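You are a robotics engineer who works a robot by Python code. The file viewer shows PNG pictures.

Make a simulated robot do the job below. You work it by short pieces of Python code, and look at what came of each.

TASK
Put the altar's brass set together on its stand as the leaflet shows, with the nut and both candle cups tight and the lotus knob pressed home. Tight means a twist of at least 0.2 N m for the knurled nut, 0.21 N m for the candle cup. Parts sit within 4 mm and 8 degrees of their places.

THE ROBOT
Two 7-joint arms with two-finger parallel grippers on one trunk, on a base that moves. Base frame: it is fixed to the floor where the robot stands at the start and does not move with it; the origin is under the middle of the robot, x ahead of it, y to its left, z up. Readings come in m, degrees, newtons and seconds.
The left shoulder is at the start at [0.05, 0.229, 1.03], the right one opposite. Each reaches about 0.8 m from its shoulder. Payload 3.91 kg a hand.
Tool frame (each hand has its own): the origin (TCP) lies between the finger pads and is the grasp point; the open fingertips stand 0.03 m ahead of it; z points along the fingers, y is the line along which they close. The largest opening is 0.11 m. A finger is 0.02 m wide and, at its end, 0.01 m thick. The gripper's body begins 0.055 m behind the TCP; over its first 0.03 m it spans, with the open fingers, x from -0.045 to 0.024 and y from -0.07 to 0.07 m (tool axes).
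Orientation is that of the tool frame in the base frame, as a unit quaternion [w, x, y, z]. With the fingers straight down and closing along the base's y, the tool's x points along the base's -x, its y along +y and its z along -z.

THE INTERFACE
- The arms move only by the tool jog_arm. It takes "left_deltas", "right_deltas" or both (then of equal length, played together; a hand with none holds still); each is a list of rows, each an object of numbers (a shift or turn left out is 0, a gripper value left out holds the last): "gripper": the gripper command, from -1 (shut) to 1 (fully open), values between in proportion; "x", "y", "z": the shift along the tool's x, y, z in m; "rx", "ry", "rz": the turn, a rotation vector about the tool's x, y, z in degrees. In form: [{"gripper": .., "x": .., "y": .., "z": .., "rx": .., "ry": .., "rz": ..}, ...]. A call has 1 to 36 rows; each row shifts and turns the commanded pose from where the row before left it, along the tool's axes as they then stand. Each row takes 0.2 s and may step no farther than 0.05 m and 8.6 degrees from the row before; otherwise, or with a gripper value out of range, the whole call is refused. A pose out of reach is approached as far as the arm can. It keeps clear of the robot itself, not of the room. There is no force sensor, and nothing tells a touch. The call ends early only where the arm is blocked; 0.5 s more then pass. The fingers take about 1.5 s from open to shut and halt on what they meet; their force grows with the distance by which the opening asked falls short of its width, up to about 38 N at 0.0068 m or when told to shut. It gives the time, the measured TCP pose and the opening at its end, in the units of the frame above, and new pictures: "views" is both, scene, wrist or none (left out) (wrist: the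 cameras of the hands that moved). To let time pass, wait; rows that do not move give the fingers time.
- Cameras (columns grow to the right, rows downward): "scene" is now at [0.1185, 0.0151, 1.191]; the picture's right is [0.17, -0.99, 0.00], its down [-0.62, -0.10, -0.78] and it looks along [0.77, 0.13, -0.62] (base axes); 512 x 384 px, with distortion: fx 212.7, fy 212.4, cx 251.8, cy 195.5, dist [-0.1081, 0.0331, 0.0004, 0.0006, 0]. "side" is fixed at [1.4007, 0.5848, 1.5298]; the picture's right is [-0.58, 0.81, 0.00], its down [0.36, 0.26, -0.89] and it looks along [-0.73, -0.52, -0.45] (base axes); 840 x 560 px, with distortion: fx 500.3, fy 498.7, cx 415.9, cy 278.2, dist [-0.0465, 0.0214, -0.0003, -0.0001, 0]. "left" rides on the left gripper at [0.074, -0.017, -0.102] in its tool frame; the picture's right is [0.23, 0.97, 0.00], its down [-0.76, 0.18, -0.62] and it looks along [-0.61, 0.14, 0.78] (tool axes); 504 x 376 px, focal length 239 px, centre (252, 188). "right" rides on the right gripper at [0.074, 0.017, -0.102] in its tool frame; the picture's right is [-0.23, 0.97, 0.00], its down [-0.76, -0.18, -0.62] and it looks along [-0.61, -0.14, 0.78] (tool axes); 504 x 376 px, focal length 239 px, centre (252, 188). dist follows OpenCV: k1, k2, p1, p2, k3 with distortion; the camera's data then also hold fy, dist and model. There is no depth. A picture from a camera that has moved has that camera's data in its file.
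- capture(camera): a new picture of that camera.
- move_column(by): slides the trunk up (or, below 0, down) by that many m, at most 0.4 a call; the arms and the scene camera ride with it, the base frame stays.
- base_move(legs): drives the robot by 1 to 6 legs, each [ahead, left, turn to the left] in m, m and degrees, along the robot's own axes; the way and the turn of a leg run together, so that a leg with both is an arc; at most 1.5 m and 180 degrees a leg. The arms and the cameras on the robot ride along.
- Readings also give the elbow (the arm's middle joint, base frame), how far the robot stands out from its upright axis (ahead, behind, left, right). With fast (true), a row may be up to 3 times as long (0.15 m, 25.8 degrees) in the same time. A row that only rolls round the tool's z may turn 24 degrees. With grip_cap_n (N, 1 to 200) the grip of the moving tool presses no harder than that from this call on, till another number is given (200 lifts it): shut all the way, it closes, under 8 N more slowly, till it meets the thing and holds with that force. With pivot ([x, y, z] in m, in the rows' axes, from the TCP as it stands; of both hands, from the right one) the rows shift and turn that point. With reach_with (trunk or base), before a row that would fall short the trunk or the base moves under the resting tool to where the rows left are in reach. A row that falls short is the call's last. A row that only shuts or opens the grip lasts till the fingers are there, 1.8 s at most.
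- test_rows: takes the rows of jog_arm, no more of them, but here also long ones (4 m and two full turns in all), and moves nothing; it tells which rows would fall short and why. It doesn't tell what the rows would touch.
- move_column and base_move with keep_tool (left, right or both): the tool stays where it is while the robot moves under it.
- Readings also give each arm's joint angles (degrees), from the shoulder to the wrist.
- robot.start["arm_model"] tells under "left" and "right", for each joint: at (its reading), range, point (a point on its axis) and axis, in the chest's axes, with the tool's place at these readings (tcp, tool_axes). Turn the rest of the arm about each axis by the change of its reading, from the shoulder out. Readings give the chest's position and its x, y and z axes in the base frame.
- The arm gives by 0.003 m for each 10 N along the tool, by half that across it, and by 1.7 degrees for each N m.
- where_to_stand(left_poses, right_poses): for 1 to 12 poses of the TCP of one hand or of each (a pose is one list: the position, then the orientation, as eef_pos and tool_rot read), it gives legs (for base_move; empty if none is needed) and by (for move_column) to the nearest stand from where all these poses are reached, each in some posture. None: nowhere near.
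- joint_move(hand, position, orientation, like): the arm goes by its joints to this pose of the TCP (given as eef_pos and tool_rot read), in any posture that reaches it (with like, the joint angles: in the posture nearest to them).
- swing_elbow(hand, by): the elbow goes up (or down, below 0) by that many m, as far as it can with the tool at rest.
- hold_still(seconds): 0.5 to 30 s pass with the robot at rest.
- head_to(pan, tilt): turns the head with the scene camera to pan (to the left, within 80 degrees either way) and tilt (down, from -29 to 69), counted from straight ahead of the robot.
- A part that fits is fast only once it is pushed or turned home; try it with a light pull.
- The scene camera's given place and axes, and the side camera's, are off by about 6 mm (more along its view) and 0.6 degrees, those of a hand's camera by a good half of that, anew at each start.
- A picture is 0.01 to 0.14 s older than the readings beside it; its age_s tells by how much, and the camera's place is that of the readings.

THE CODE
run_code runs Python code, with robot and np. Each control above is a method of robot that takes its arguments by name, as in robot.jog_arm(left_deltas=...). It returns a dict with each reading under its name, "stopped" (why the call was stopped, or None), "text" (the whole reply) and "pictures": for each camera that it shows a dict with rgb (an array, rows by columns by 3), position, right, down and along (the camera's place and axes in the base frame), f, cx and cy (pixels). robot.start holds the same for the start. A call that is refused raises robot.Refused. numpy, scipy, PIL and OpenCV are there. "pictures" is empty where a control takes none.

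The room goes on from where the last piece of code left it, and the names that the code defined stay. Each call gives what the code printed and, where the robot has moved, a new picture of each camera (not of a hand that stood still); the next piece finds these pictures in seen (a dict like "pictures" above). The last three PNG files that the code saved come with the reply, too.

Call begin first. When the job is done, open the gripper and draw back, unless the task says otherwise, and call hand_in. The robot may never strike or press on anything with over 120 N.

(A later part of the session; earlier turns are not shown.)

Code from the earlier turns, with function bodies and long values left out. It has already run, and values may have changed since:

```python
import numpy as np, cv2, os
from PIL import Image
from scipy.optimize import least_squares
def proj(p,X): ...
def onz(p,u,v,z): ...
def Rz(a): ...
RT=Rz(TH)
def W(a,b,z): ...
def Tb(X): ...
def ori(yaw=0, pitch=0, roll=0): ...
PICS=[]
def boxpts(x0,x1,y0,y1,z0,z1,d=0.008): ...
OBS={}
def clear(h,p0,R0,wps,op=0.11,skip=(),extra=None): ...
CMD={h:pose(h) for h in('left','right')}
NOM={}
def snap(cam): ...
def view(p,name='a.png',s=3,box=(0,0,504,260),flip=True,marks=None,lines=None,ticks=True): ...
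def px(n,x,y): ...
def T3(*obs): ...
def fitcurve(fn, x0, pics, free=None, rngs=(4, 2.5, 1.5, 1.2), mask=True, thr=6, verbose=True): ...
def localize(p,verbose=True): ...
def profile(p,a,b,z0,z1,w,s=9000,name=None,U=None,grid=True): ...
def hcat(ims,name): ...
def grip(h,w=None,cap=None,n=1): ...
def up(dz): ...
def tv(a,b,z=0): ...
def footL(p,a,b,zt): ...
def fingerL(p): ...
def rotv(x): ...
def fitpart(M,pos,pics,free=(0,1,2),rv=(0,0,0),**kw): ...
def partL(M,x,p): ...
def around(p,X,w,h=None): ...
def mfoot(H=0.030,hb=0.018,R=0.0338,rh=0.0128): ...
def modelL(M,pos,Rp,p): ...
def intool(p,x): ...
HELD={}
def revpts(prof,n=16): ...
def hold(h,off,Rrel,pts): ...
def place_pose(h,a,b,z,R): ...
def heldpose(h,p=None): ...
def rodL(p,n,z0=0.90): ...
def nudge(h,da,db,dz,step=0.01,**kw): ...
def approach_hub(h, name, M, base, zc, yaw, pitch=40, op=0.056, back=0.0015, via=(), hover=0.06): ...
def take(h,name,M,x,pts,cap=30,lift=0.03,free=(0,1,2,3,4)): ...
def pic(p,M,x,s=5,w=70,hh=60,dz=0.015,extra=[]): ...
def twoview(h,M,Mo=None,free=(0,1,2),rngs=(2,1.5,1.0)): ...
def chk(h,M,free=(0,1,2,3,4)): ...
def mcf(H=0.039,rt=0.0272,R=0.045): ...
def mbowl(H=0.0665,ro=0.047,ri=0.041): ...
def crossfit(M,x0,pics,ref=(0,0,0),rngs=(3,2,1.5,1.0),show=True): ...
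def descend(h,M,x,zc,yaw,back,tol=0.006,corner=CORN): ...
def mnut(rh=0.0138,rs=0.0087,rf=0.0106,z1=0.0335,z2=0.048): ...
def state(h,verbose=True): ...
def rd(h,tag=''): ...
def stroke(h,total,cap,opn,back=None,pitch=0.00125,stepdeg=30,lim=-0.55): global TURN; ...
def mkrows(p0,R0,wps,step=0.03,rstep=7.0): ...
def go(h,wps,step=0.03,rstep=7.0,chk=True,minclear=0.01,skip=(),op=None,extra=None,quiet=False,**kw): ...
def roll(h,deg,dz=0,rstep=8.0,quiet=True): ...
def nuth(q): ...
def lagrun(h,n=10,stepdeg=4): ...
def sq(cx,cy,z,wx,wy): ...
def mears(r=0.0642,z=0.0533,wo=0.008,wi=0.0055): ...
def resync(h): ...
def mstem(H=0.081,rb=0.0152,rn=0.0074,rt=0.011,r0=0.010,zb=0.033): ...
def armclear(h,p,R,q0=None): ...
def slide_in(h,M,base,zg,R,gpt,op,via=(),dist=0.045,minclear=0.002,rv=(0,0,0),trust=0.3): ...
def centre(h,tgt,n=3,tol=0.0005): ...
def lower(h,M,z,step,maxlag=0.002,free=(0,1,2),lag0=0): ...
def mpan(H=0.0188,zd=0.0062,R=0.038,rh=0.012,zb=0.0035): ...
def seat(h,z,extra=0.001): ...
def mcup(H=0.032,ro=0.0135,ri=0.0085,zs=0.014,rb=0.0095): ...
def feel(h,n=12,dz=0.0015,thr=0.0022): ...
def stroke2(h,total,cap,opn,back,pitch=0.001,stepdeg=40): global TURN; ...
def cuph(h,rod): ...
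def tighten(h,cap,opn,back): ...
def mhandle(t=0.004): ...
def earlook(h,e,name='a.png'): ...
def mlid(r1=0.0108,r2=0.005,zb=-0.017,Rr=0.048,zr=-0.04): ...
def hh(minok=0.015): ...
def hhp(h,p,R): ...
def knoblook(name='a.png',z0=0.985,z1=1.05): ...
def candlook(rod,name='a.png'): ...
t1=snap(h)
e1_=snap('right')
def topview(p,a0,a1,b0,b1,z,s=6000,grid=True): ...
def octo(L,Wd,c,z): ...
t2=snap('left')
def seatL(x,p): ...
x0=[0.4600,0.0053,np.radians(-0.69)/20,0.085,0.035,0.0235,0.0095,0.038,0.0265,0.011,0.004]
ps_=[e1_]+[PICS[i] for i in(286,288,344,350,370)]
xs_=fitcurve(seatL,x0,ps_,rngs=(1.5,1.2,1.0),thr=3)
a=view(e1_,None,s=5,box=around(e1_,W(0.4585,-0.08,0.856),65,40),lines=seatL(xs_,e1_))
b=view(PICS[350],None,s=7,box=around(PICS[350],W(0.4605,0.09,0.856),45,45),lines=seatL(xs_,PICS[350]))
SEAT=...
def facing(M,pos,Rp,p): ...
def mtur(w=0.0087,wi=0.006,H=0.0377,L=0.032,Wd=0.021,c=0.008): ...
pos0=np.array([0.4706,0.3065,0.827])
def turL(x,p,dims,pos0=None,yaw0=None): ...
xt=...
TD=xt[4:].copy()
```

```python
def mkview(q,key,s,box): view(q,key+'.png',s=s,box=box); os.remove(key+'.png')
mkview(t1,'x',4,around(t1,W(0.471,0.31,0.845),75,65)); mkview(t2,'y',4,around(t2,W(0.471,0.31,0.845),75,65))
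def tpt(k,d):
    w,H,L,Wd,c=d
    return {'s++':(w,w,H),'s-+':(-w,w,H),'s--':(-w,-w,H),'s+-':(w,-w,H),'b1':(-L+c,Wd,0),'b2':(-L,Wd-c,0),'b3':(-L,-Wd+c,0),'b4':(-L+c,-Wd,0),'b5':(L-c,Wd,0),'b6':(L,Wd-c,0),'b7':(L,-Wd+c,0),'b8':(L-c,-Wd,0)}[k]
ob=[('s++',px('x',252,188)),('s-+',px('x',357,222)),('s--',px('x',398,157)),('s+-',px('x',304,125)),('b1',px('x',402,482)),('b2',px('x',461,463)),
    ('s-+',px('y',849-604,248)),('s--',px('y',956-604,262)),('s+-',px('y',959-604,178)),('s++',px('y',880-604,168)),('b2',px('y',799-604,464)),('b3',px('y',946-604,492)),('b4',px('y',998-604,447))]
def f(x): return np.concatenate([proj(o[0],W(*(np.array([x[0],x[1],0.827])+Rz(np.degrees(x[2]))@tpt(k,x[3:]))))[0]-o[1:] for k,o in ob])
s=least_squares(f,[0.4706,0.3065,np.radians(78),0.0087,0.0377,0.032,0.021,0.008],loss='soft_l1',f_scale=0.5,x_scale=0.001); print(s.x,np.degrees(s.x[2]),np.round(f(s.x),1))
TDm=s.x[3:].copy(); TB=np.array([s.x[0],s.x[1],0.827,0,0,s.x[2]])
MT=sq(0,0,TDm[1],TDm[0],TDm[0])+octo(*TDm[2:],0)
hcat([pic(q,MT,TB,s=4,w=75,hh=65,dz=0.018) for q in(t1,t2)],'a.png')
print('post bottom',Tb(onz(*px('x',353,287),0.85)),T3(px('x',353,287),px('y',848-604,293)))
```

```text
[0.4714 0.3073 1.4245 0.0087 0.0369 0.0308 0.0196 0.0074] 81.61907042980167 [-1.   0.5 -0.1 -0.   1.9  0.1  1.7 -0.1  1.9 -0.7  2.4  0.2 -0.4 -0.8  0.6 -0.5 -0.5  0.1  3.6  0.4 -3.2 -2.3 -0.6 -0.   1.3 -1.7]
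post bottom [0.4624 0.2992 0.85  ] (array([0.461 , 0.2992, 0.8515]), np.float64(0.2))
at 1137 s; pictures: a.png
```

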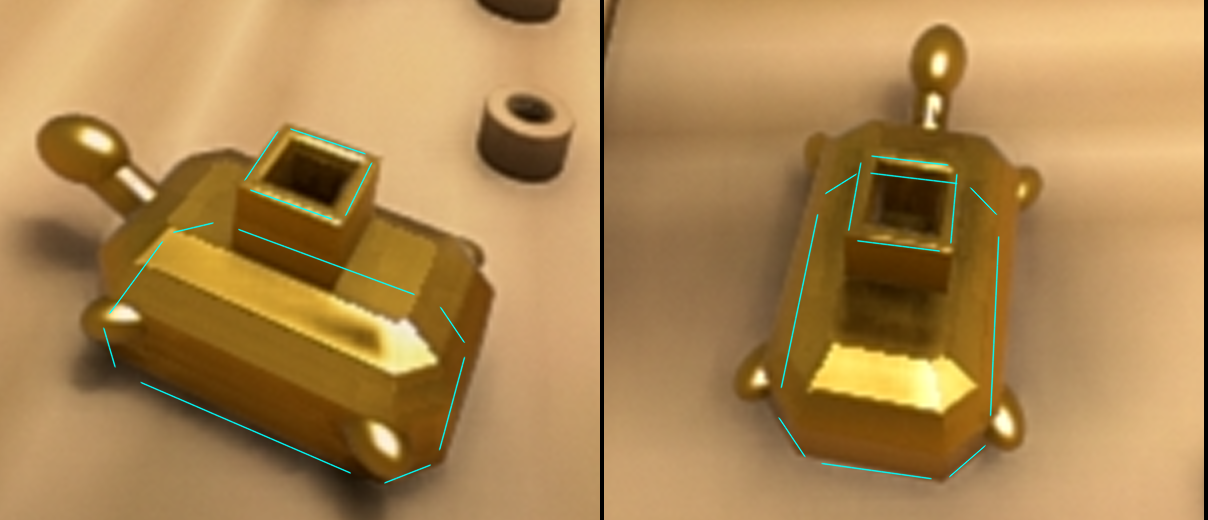

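```python
def f(x):
    out=[]
    for k,o in ob:
        P3=np.array(tpt(k,x[3:8]),float)
        if k[0]=='s': P3[0]+=x[8]
        X=W(*(np.array([x[0],x[1],0.827+x[9]])+Rz(np.degrees(x[2]))@P3))
        if o[0] is t2: X=X-x[10:13]
        out.append(proj(o[0],X)[0]-o[1:])
    return np.r_[np.concatenate(out),x[10:13]/0.0006*0.4]
s=least_squares(f,[0.4706,0.3065,np.radians(78),0.0087,0.0377,0.032,0.021,0.008,0,0,0,0,0],loss='soft_l1',f_scale=0.5,x_scale=0.001); print(s.x,np.degrees(s.x[2]),np.round(f(s.x),1))
TDm=s.x[3:8].copy(); TB=np.array([s.x[0],s.x[1],0.827+s.x[9],0,0,s.x[2]])
MT=sq(s.x[8],0,TDm[1],TDm[0],TDm[0])+octo(*TDm[2:],0)
hcat([pic(q,MT,TB,s=4,w=75,hh=65,dz=0.018) for q in(t1,t2)],'a.png')
```

```text
[ 0.466   0.28    1.3882  0.0087  0.033   0.0049  0.0208  0.0077  0.0271  0.0044 -0.0005 -0.001   0.0003] 79.53645995954767 [-1.7  0.8 -0.5 -0.4  0.7 -0.4  0.3 -0.1  0.8 -0.  -0.1  0.6 -0.2  0.2  1.  -0.3 -1.   0.1  2.9  1.1 -0.  -0.2 -0.6  0.1  0.2 -1.4 -0.3 -0.7  0.2]
at 1137 s; pictures: a.png
```

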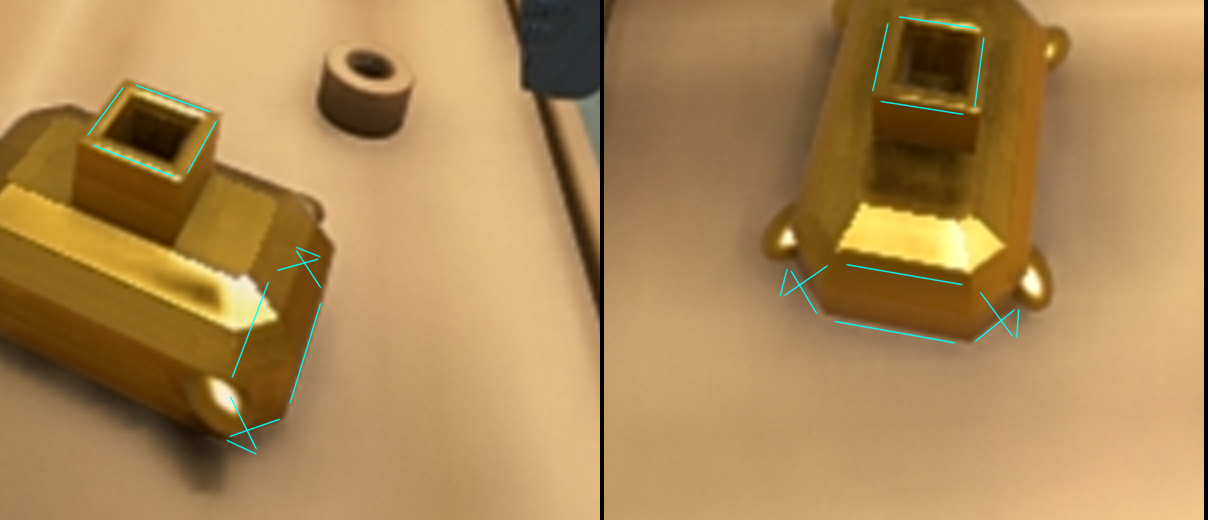

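```python
h='left'
TB=np.array([0.4709,0.3066,0.827,0,0,np.radians(79.3)])
MTS=sq(0,0,0.0374,0.0087,0.0087)
MTB=octo(0.032,0.0208,0.0077,0.0044)
RT1=ori(-10.7,0)
OBS.pop('turB'); OBS['turB']=(0.4709,0.3066,0.0125,0.8,0.8645); OBS['turB_1']=(0.4709,0.3066,0.036,0.8,0.8515); OBS['turB_h']=(0.481,0.352,0.009,0.8,0.856)
grip(h,0.036)
go(h,[(W(0.471,0.3066,0.925),ori(30,4)),(W(0.4709,0.3066,0.905),RT1)],minclear=0.005)
p=snap(h); localize(p)
Image.fromarray(pic(p,MTS+MTB,TB,s=7,w=75,hh=55,dz=0.025,extra=fingerL(p))).save('a.png')
```

```text
left opening 0.0363
left at [0.4709 0.3057 0.9048] err [ 0.  -0.8 -0.2] [0.  0.1 0.1] q [ 88  58 -97  98  88 -82  29] op 0.0363 (0.012, 'turB', 2.0)
  loc 462 no leaflet 0
at 1147 s; pictures: scene, left, side, a.png
```

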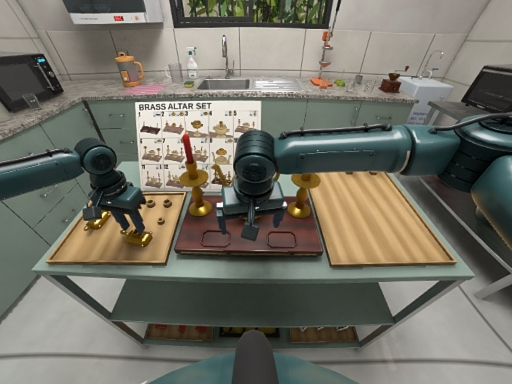

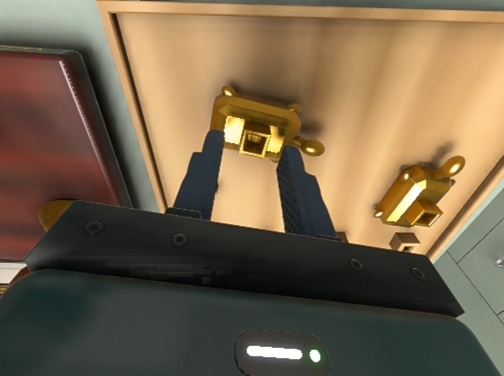

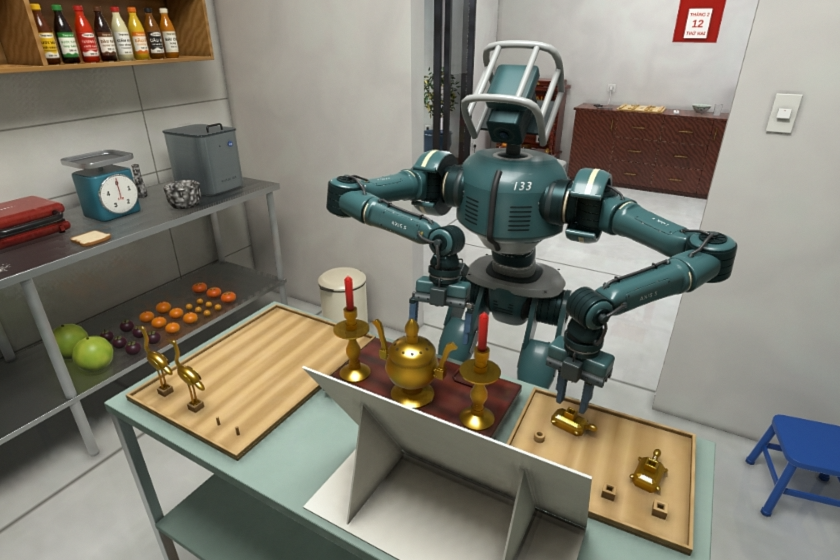

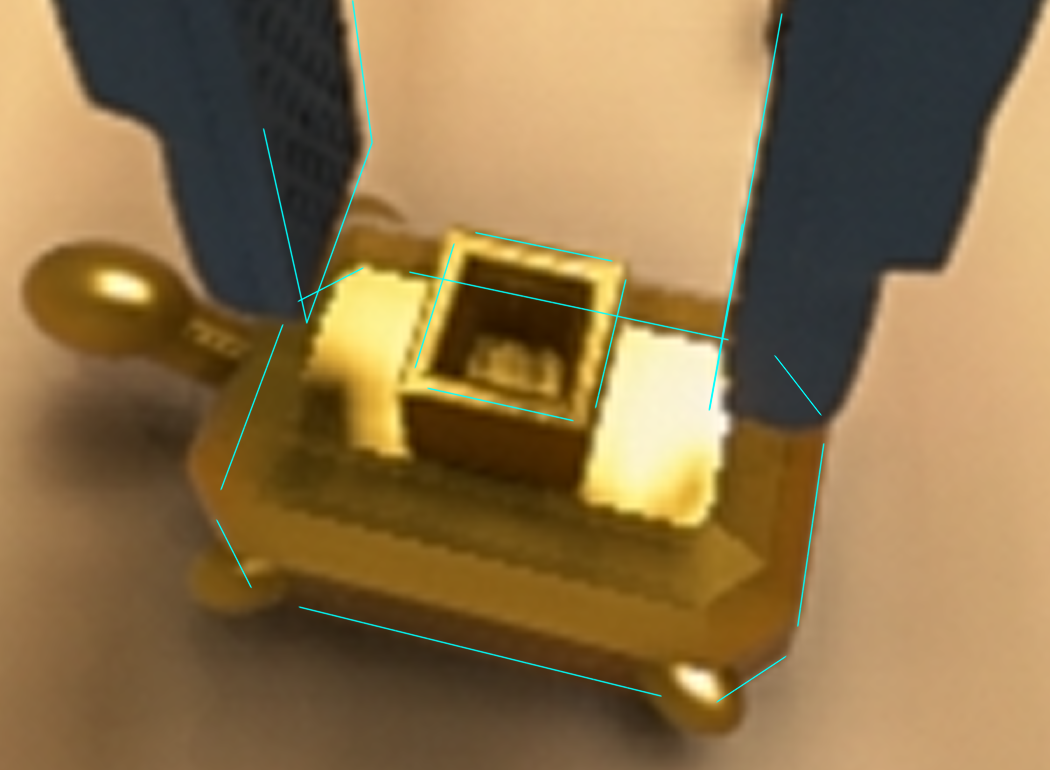

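```python
h='left'
x=fitpart(MTS,TB[:3],[p],free=(0,1),rv=TB[3:],rngs=(1.5,1.0)); tp=Tb(p['T'][0]); print(x[:2]-tp[:2])
nudge(h,x[0]-tp[0],x[1]-tp[1],0); nudge(h,0,0,0.8842-Tb(CMD[h][0])[2],step=0.005)
pg=snap(h); x=fitpart(MTS,TB[:3],[pg],free=(0,1),rv=TB[3:],rngs=(1.5,1.0)); o=intool(pg,x)[0]; print('in tool',o)
grip(h,None,cap=32)
for k in [k for k in OBS if k.startswith('turB')]: OBS.pop(k)
nudge(h,0,0,0.006,step=0.002); nudge(h,0,0,0.04,step=0.008)
TURP=np.vstack([boxpts(-0.033,0.033,-0.021,0.021,0,0.022,0.007),boxpts(0.033,0.056,-0.007,0.007,0.012,0.029,0.007),boxpts(-0.031,0.031,-0.027,0.027,0.006,0.013,0.009)])
o[1]=0; hold(h,o,RT1.T@RT@Rz(79.3),TURP)
p=snap(h); xh=heldpose(h,p)
Image.fromarray(pic(p,MTS+MTB,xh,s=6,w=85,hh=60,dz=0.025,extra=fingerL(p))).save('a.png')
for Gv,Rv in [(W(0.44,-0.20,0.90),ori(75,45)),(W(0.44,-0.21,0.895),ori(80,48))]:
    print(armclear('right',Gv,Rv),clear('right',Gv,Rv,[(Gv,Rv)]),Tb(Gv+Rv@NOM['right'][0]))
```

```text
part [0.4703 0.3074 0.827 ] rot deg [ 0.   0.  79.3]
[-0.0006  0.0017]
left at [0.4698 0.3067 0.906 ] err [-0.5 -1.5  1. ] [0.  0.1 0.1] q [ 88  58 -97  98  88 -82  29] op 0.0363 
left at [0.4708 0.3074 0.8859] err [ 0.5 -0.8  1.7] [0.  0.1 0.1] q [ 86  58 -97  97  87 -80  29] op 0.0363 
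  part [0.4713 0.3055 0.827 ] rot deg [ 0.   0.  79.3]
in tool [-0.001  -0.0018  0.0589]
left opening 0.0185
left at [0.47   0.3083 0.8904] err [-0.3  0.1  0.2] [0.  0.1 0.1] q [ 86  58 -97  97  87 -81  29] op 0.0184 
left at [0.4694 0.3089 0.9303] err [-0.9  0.7  0.1] [0.  0.1 0.1] q [ 90  59 -94  98  90 -87  29] op 0.0184 
(array([ 67,  69, -82, 110, 111, -46, -49]), np.float64(0.0), [(np.float64(0.251), 'table'), (np.float64(0.152), 'table')]) (0.0229, 'stand', 0.0) [ 0.3909 -0.3156  0.9198]
(array([ 60,  68, -75, 105, 118, -50, -62]), np.float64(0.0), [(np.float64(0.244), 'table'), (np.float64(0.14), 'table')]) (0.0226, 'stand', 0.0) [ 0.401  -0.3303  0.9083]
at 1153 s; pictures: scene, left, side, a.png
```

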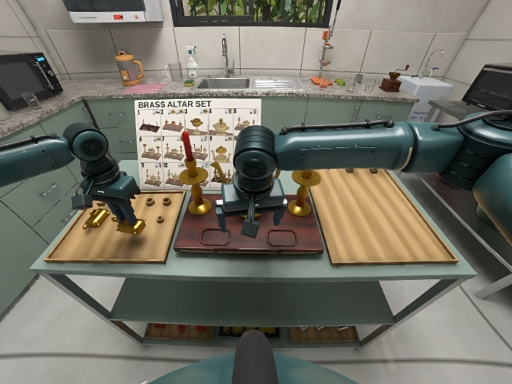

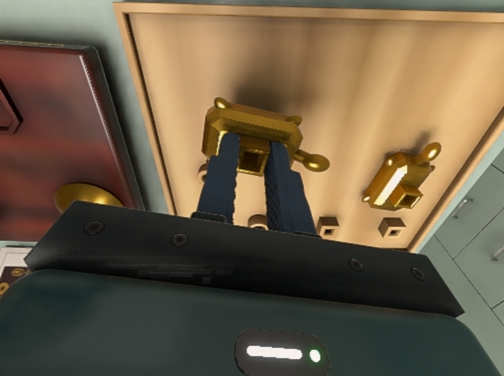

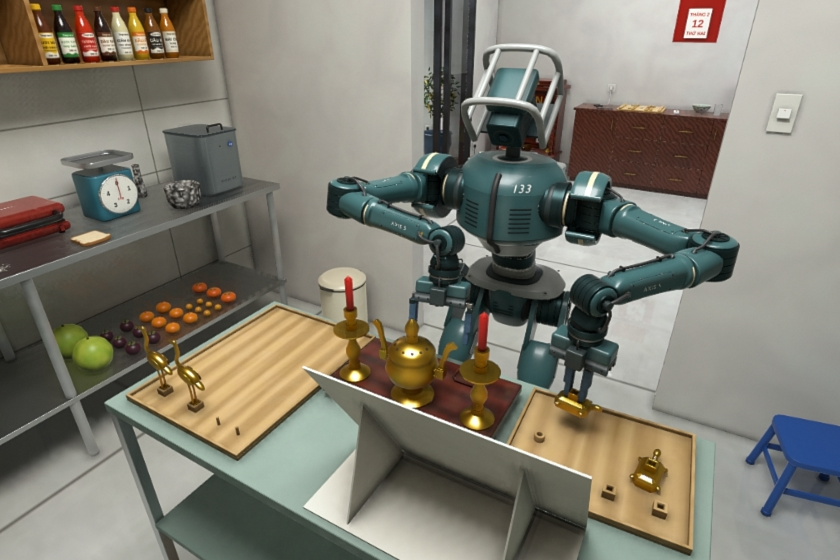

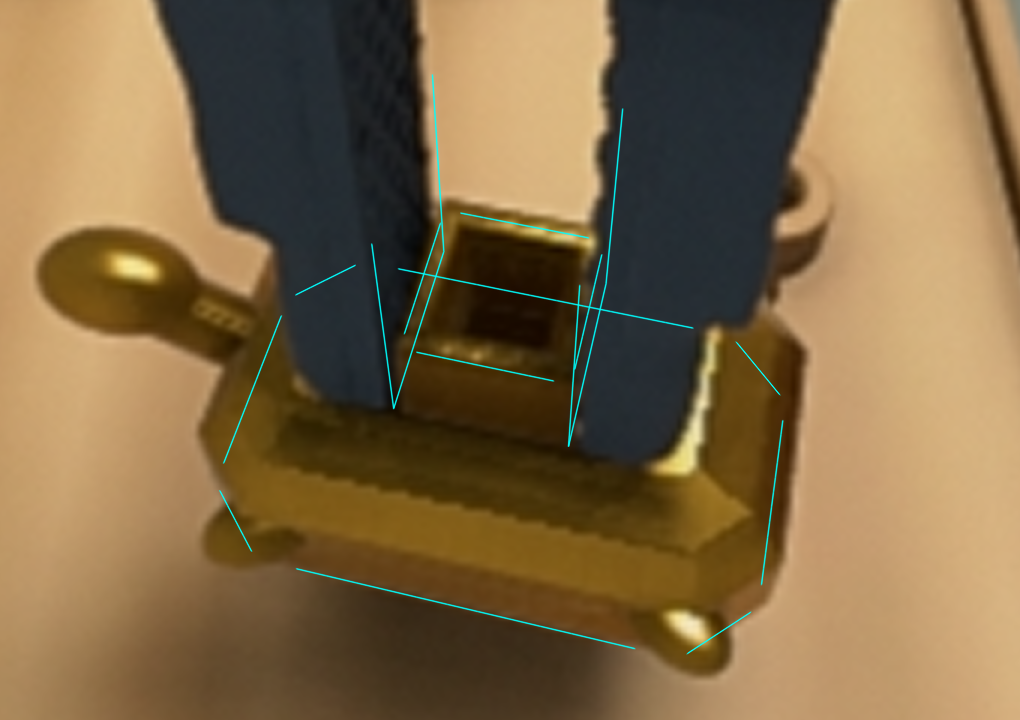

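```python
Gv,Rv=W(0.44,-0.215,0.893),ori(80,48)
go('right',[(W(0.43,-0.10,0.96),ori(30,25)),(W(0.43,-0.20,0.94),ori(65,40)),(Gv,Rv)],minclear=0.01)
h='left'; RP=ori(-0.7,0); c=SEAT['R']
HELD[h]['off'][2]=0.057; hold(h,HELD[h]['off'],HELD[h]['R'],TURP)
G=place_pose(h,c[0],c[1],0.868,RP); print(hhp(h,G,RP),hhp(h,G-up(0.015),RP),armclear(h,G-up(0.015),RP))
go(h,[(place_pose(h,0.455,0.30,0.89,RT1),RT1),(place_pose(h,0.445,0.15,0.89,RP),RP),(place_pose(h,0.445,-0.06,0.89,RP),RP),(place_pose(h,c[0],c[1],0.885,RP),RP),(G,RP,0.008)],extra=HELD[h]['ex'],minclear=0.008)
MSE=octo(0.0355,0.0235,0.0094,0.0017)+octo(0.0385,0.0262,0.0113,0.0017)
def turlook(e,name='a.png'):
    c=SEAT[e]; xs=[*c,0,0,np.radians(89.3)]
    pa=snap('left'); localize(pa,False); pb=snap('right'); localize(pb,False); xh=heldpose('left',pa); lag=RT.T@(pa['T'][0]-pa['cmd'][0])
    print('  held',xh[:3],np.round(np.degrees(xh[3:]),2),'lag',np.round(lag*1000,1),pa.get('loc'),pb.get('loc'))
    hcat([view(pa,None,s=5,box=around(pa,W(*c)+up(0.012),75,60),lines=partL(MSE,xs,pa)+partL(MTB,xh,pa)),view(pb,None,s=8,box=around(pb,W(*c)+up(0.018),42,36),lines=partL(MSE,xs,pb))],name)
    return pa,pb,xh
pa,pb,xh=turlook('R')
Image.fromarray(profile(pb,c[0],c[1]-0.03,0.84,0.92,0.04,s=9000,U=(1,0,0))).save('b.png')
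```

```text
right at [ 0.4395 -0.2136  0.8927] err [-0.5  1.3 -0.3] [ 0.  -0.1 -0.1] q [ 78  69 -97 105 127 -44 -68] op 0.1096 (0.025, 'stand', 3.0)
0.076 0.074 (array([ 87,  -1, -93,  73,  88, -86,  73]), np.float64(0.0), [(np.float64(0.147), 'candL'), (np.float64(0.061), 'candR')])
left at [ 0.459  -0.0794  0.9245] err [ 0.5  0.8 -0.5] [ 0.1  0.2 -0. ] q [ 89  -1 -93  73  90 -87  74] op 0.0184 (0.014, 'stand', 5.0)
  held [ 0.4598 -0.0792  0.8675] [ 0.13  0.22 89.33] lag [ 0.5  0.8 -0.5] None 15
at 1160 s; pictures: scene, right, left, side, a.png, b.png
```

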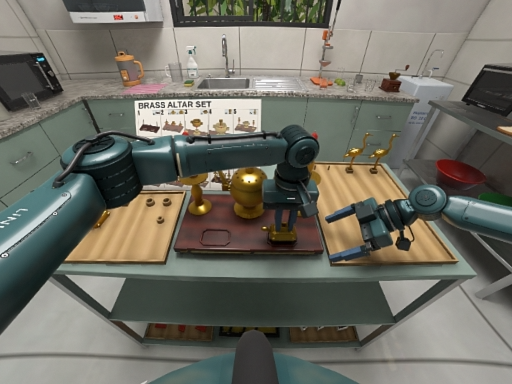

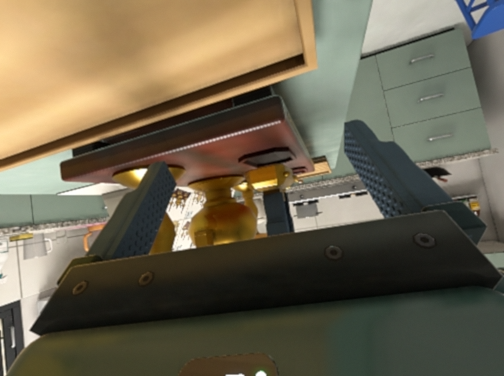

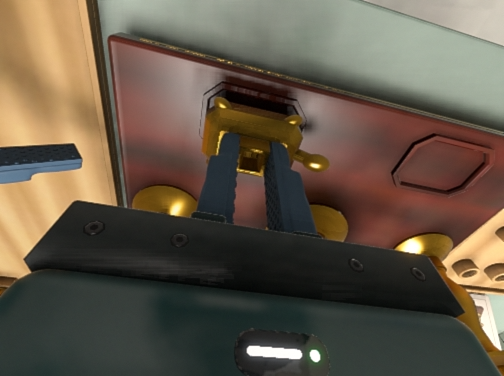

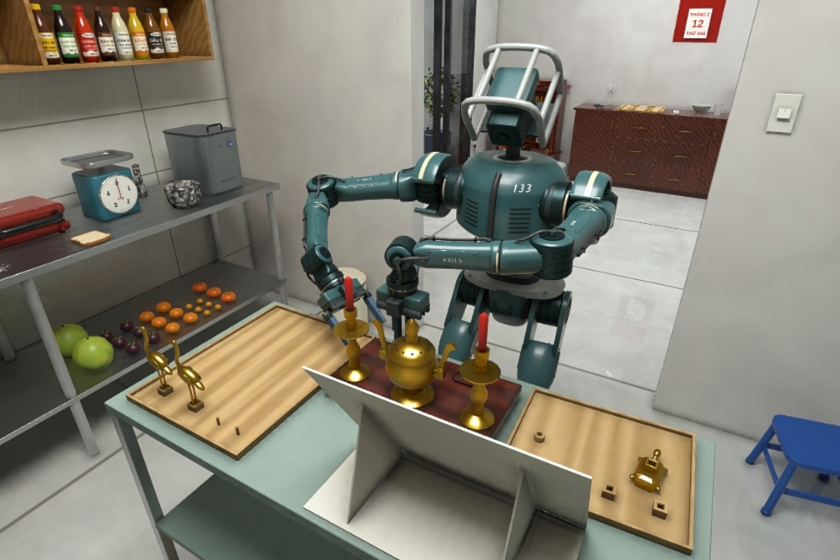

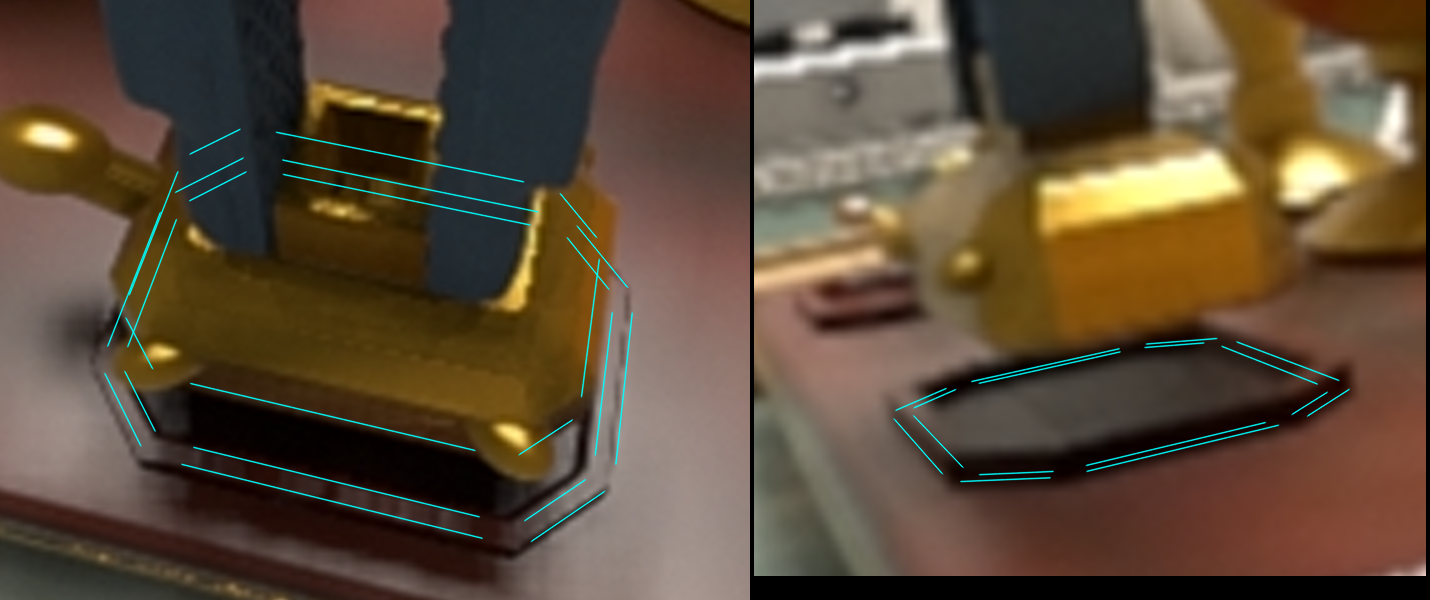

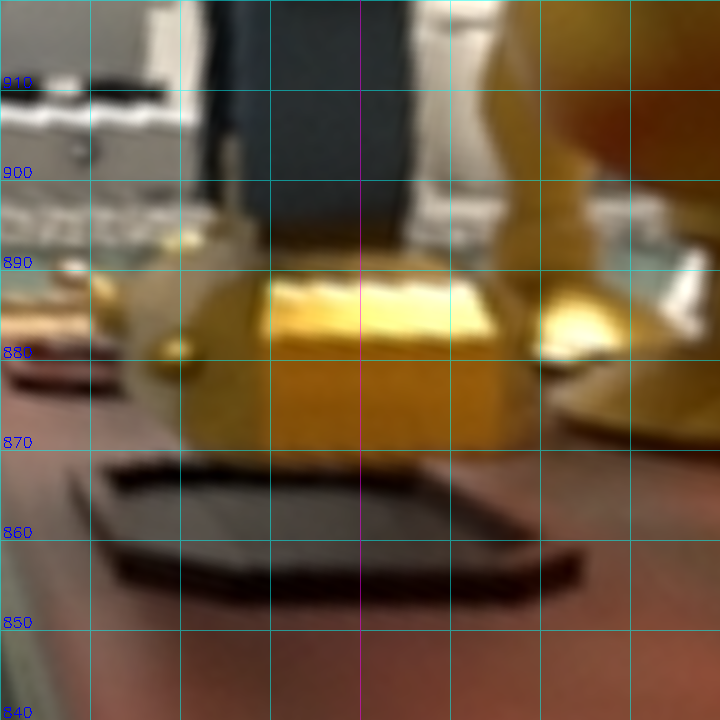

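```python
h='left'
o,_=intool(pa,[0.4616,-0.0792,0.8685]); print(o); hold(h,o,HELD[h]['R'],TURP)
xh=heldpose(h,pa); nudge(h,c[0]-xh[0],c[1]-xh[1],0.860-xh[2],step=0.004)
pa,pb,xh=turlook('R')
Image.fromarray(profile(pb,c[0],c[1]-0.032,0.84,0.91,0.04,s=10000,U=(1,0,0))).save('b.png')
```

```text
[-0.0028  0.0001  0.056 ]
left at [ 0.4568 -0.0804  0.9179] err [0.4 0.6 1.4] [ 0.1  0.3 -0. ] q [ 88  -1 -93  73  89 -86  74] op 0.0184 
  held [ 0.4593 -0.0803  0.8619] [ 0.14  0.34 89.33] lag [0.4 0.6 1.4] None 15
at 1161 s; pictures: scene, left, side, a.png, b.png
```

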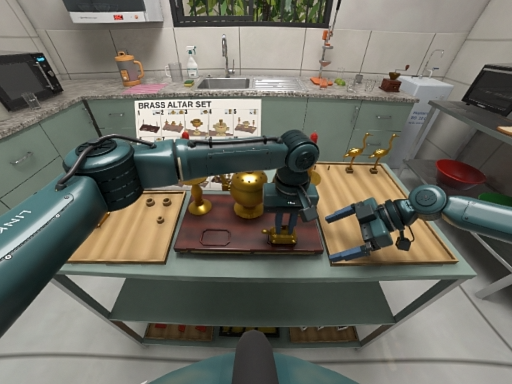

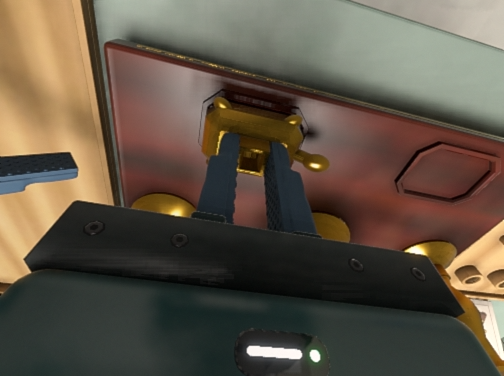

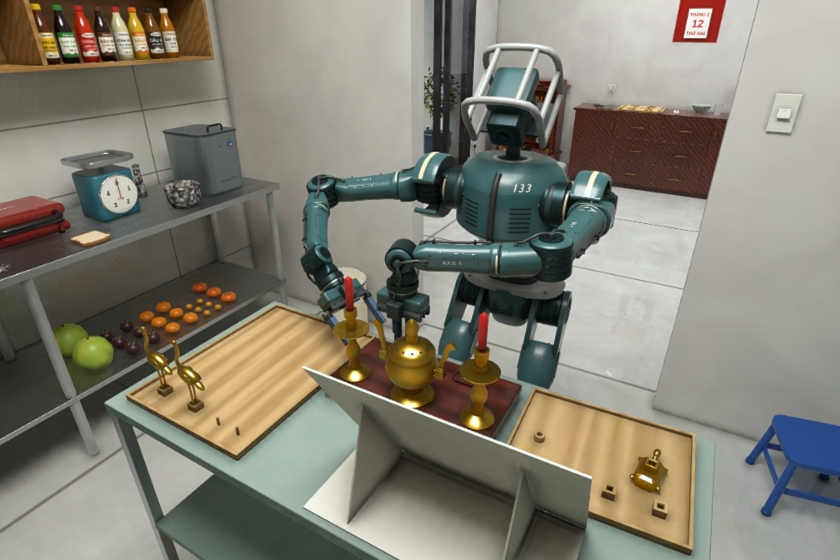

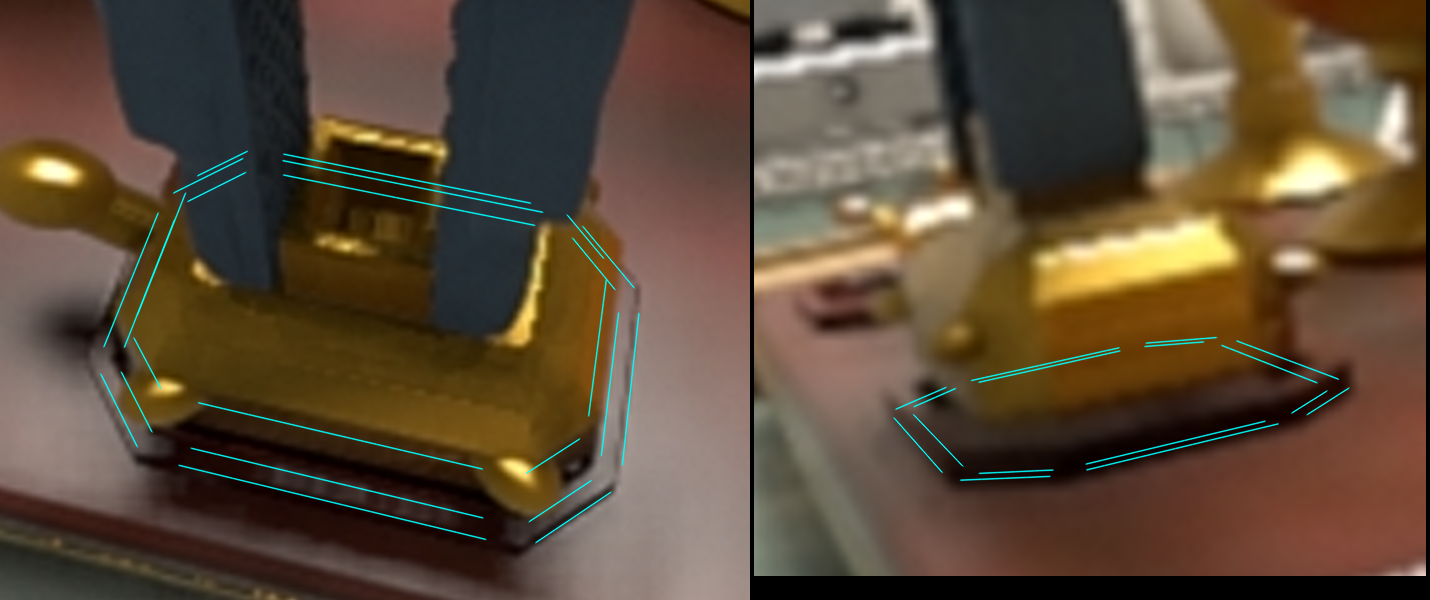

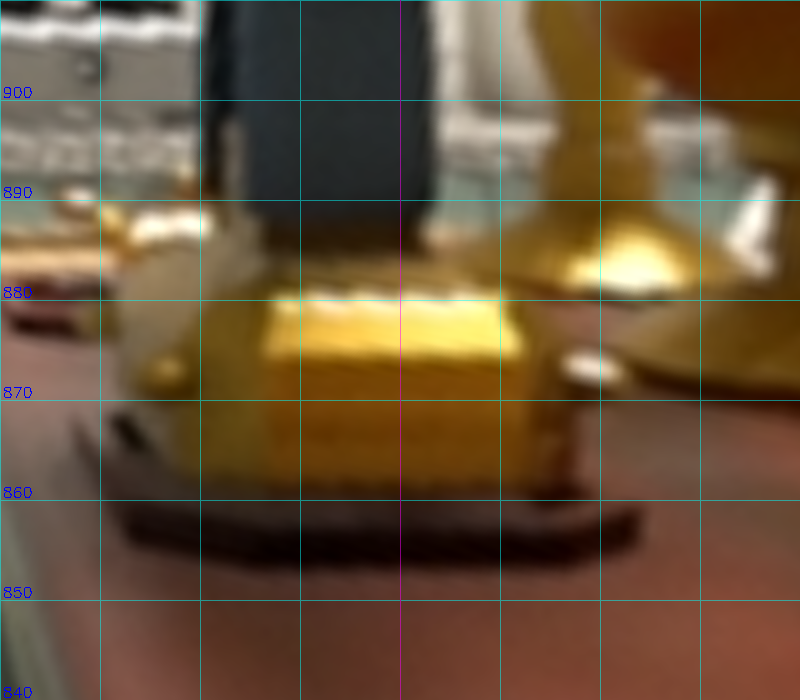

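```python
h='left'
for i in range(6):
    nudge(h,0,0,-0.0015,step=0.0015,quiet=True); p,x,lag,dr=state(h,False); print(np.round(x[:3]*1000,1),np.round(lag*1000,1),np.round(dr,2))
    if lag[2]>0.003: break
pa,pb,xh=turlook('R')
Image.fromarray(profile(pb,c[0],c[1]-0.032,0.84,0.91,0.04,s=10000,U=(1,0,0))).save('b.png')
```

```text
[458.3 -80.1 859.5] [-0.6  0.7  0.5] [ 0.14  0.33 -0.02]
[459.8 -79.5 857.1] [ 0.8  1.5 -0.4] [ 0.02  0.23 -0.02]
[460.  -79.3 856. ] [1.  1.6 0. ] [ 0.02  0.23 -0.02]
[460.  -79.1 855.8] [1.  1.7 1.3] [ 0.13  0.22 -0.02]
[460.2 -79.9 854.5] [1.2 0.9 1.5] [ 0.13  0.22 -0.02]
[460.2 -79.9 854.5] [1.2 0.9 3. ] [ 0.13  0.22 -0.02]
  held [ 0.4602 -0.0799  0.8545] [ 0.13  0.22 89.33] lag [1.2 0.9 3. ] None 15
at 1163 s; pictures: scene, left, side, a.png, b.png
```

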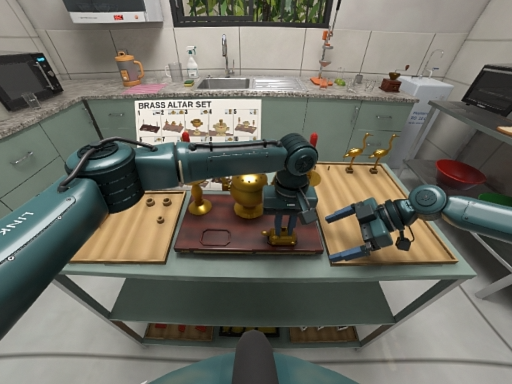

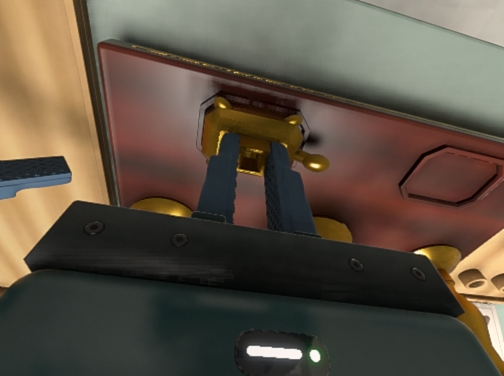

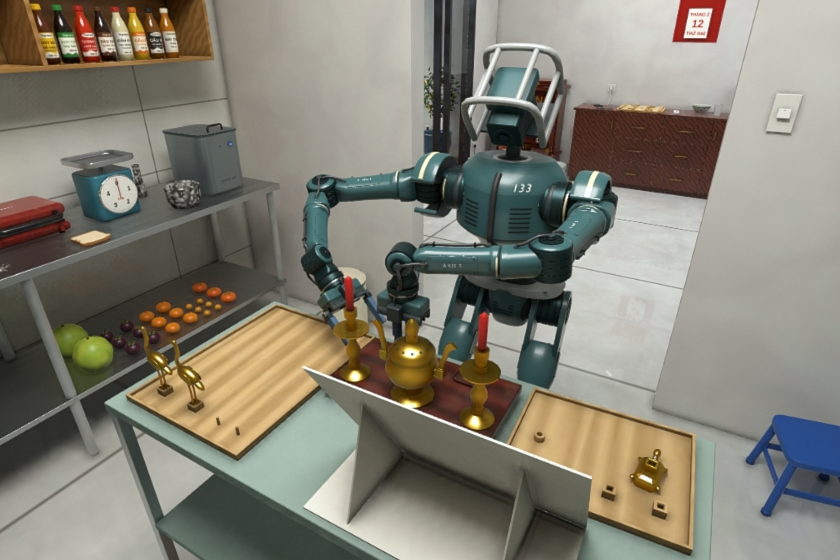

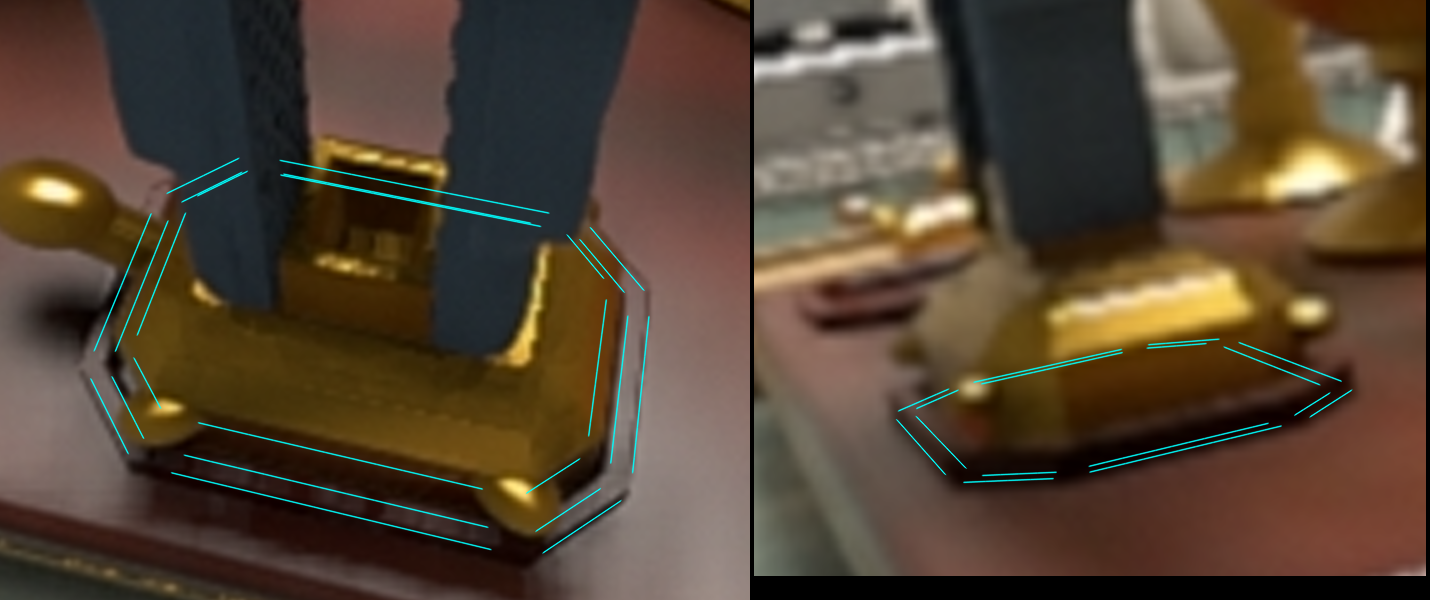

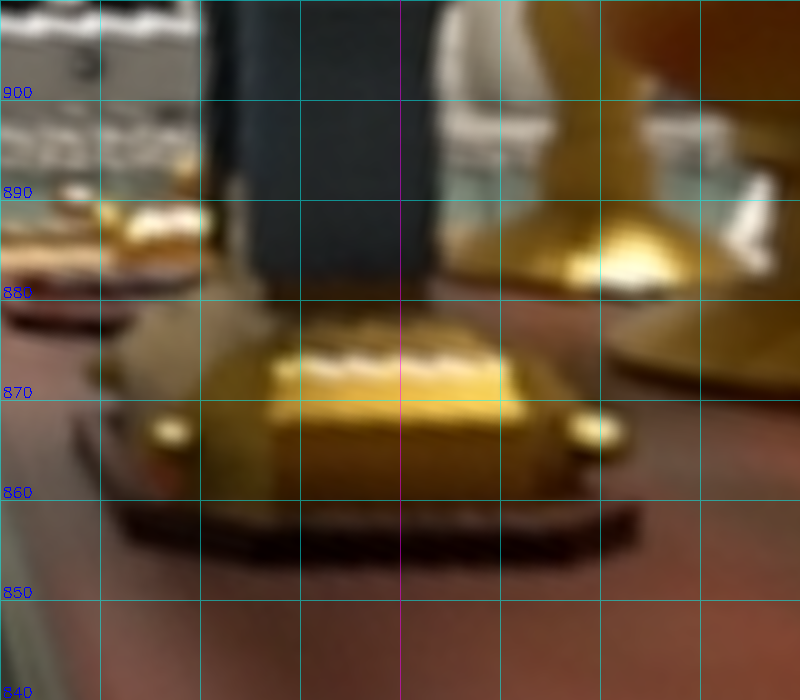

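```python
h='left'
nudge(h,0,0,0.0015,step=0.0015); grip(h,0.036); nudge(h,0,0,0.03,step=0.008)
p=snap(h); TR=np.array([*SEAT['R'],0,0,np.radians(89.3)])
Image.fromarray(pic(p,MTS+MSE,TR,s=6,w=85,hh=60,dz=0.02)).save('a.png')
OBS['turR']=(*SEAT['R'][:2],0.0125,0.8,0.8915); OBS['turR_1']=(*SEAT['R'][:2],0.038,0.8,0.878); OBS['turR_h']=(0.46,-0.034,0.009,0.8,0.883)
# turtle A from earlier pictures
mk=PICS[310]; print(Tb(mk['position']))
a=topview(mk,0.47,0.59,0.42,0.51,0.8644,s=6000); b=topview(PICS[312],0.47,0.59,0.42,0.51,0.8644,s=6000)
hcat([a,b],'b.png')
for yw in(-105,75): print(armclear(h,W(0.5367,0.4623,0.885),ori(yw,0),q0=[88,45,-100,70,95,-80,-100 if yw<0 else 90]))
```

```text
left at [ 0.4576 -0.0802  0.9105] err [1.2 0.8 1.5] [ 0.1  0.2 -0. ] q [ 87  -1 -94  73  88 -86  74] op 0.0184 
left opening 0.0358
left at [ 0.4551 -0.0826  0.9394] err [-1.3 -1.6  0.4] [ 0.   0.3 -0.2] q [ 90  -1 -92  74  91 -88  74] op 0.0358 
[0.6309 0.3728 1.0235]
(array([  89,   55, -100,   62,   95,  -80,  -99]), np.float64(0.0), [(np.float64(0.255), 'table'), (np.float64(0.156), 'turA')])
(array([  88,   55, -100,   62,   95,  -80,   81]), np.float64(0.0), [(np.float64(0.255), 'table'), (np.float64(0.156), 'turA')])
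at 1166 s; pictures: scene, left, side, a.png, b.png
```

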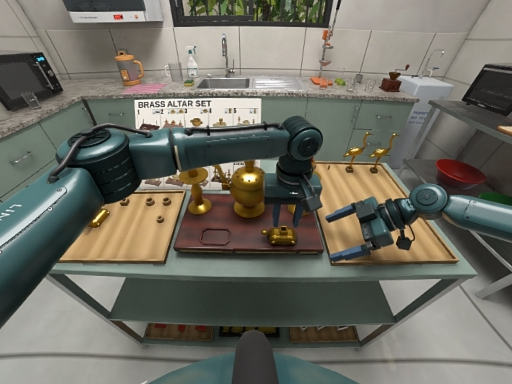

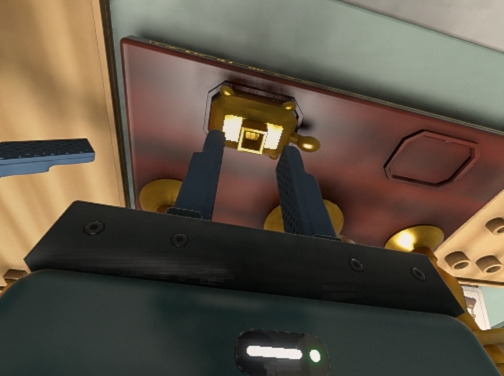

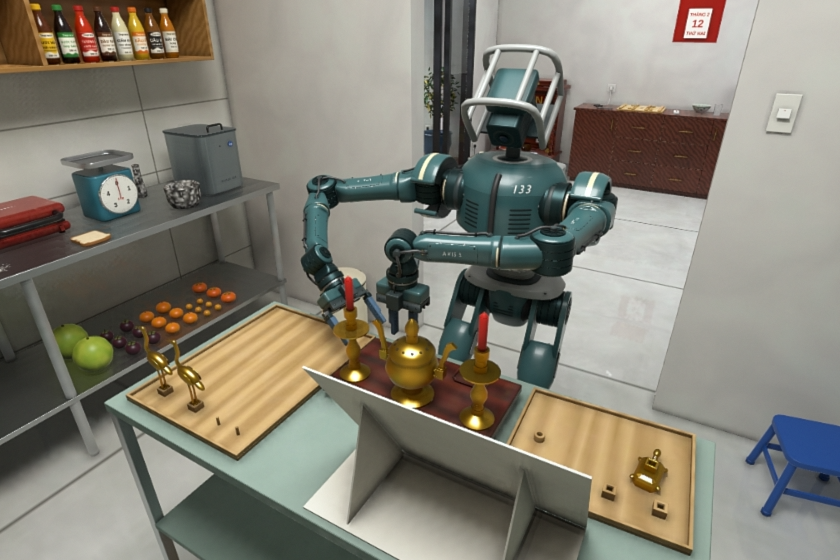

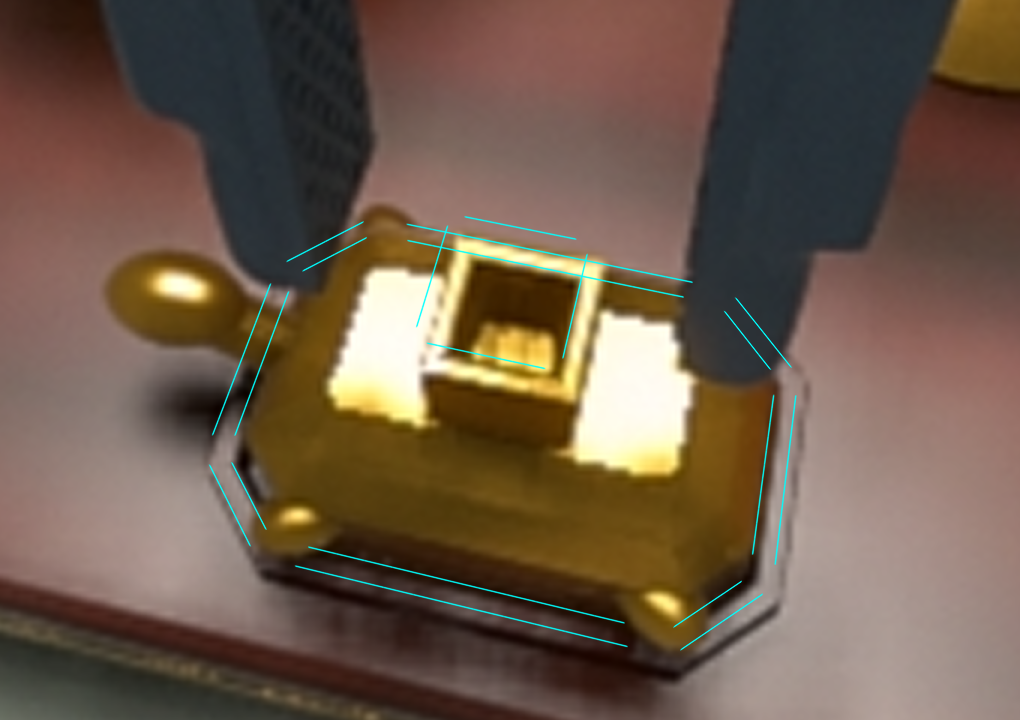

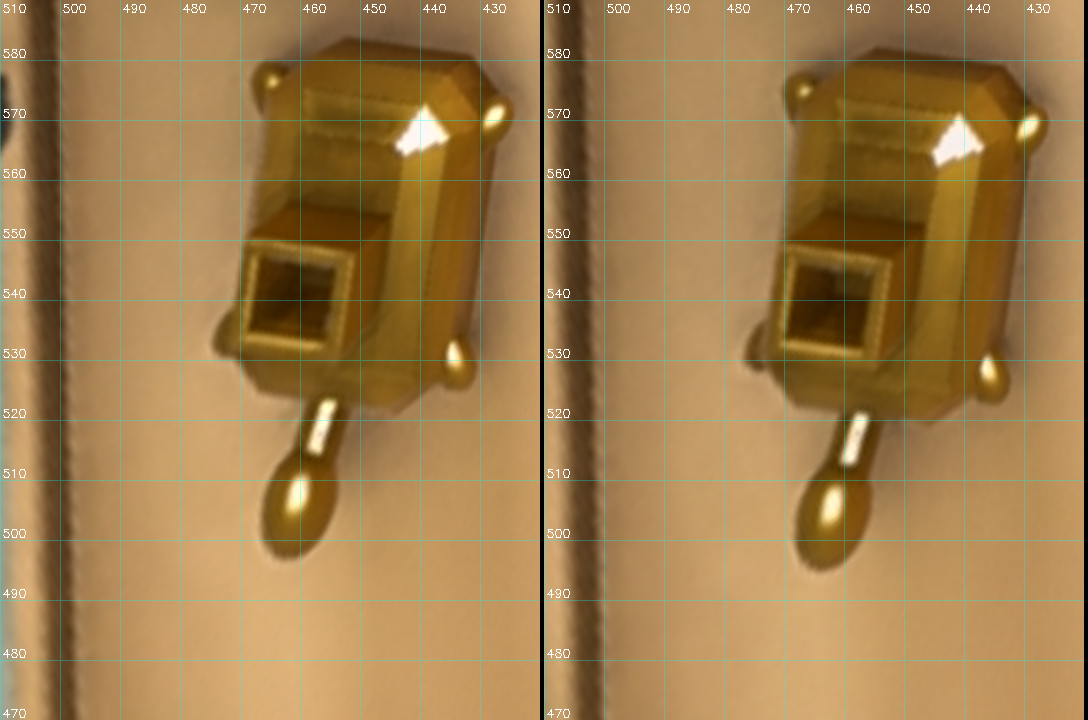

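```python
h='left'
MTS=sq(0,0,0.036,0.009,0.009)
TA=np.array([0.538,0.4623,0.827,0,0,np.radians(173)]); RT2=ori(-97,0)
for k in [k for k in OBS if k.startswith('turA')]: OBS.pop(k)
OBS['turA']=(*TA[:2],0.0125,0.8,0.8645); OBS['turA_1']=(*TA[:2],0.038,0.8,0.8515); OBS['turA_h']=(0.493,0.468,0.009,0.8,0.856)
go(h,[(W(0.44,-0.06,0.96),ori(0,0)),(W(0.44,0.25,0.96),ori(-15,0)),(W(0.50,0.42,0.95),ori(-70,0)),(W(TA[0],TA[1],0.93),RT2),(W(TA[0],TA[1],0.905),RT2,0.01)],minclear=0.006)
p=snap(h); localize(p)
x=fitpart(MTS,TA[:3],[p],free=(0,1,5),rv=TA[3:],rngs=(3,2,1.0))
Image.fromarray(pic(p,MTS+MTB,x,s=7,w=75,hh=55,dz=0.025,extra=fingerL(p))).save('a.png')
```

```text
left at [0.5381 0.4632 0.9052] err [0.  1.  0.2] [ 0.   0.3 -0.3] q [ 84  56 -90  62  89 -85 -91] op 0.0358 (0.0119, 'turA', 5.0)
  loc 478 no leaflet 0
  part [0.538 0.464 0.827] rot deg [  0.     0.   171.91]
at 1172 s; pictures: scene, left, side, a.png
```

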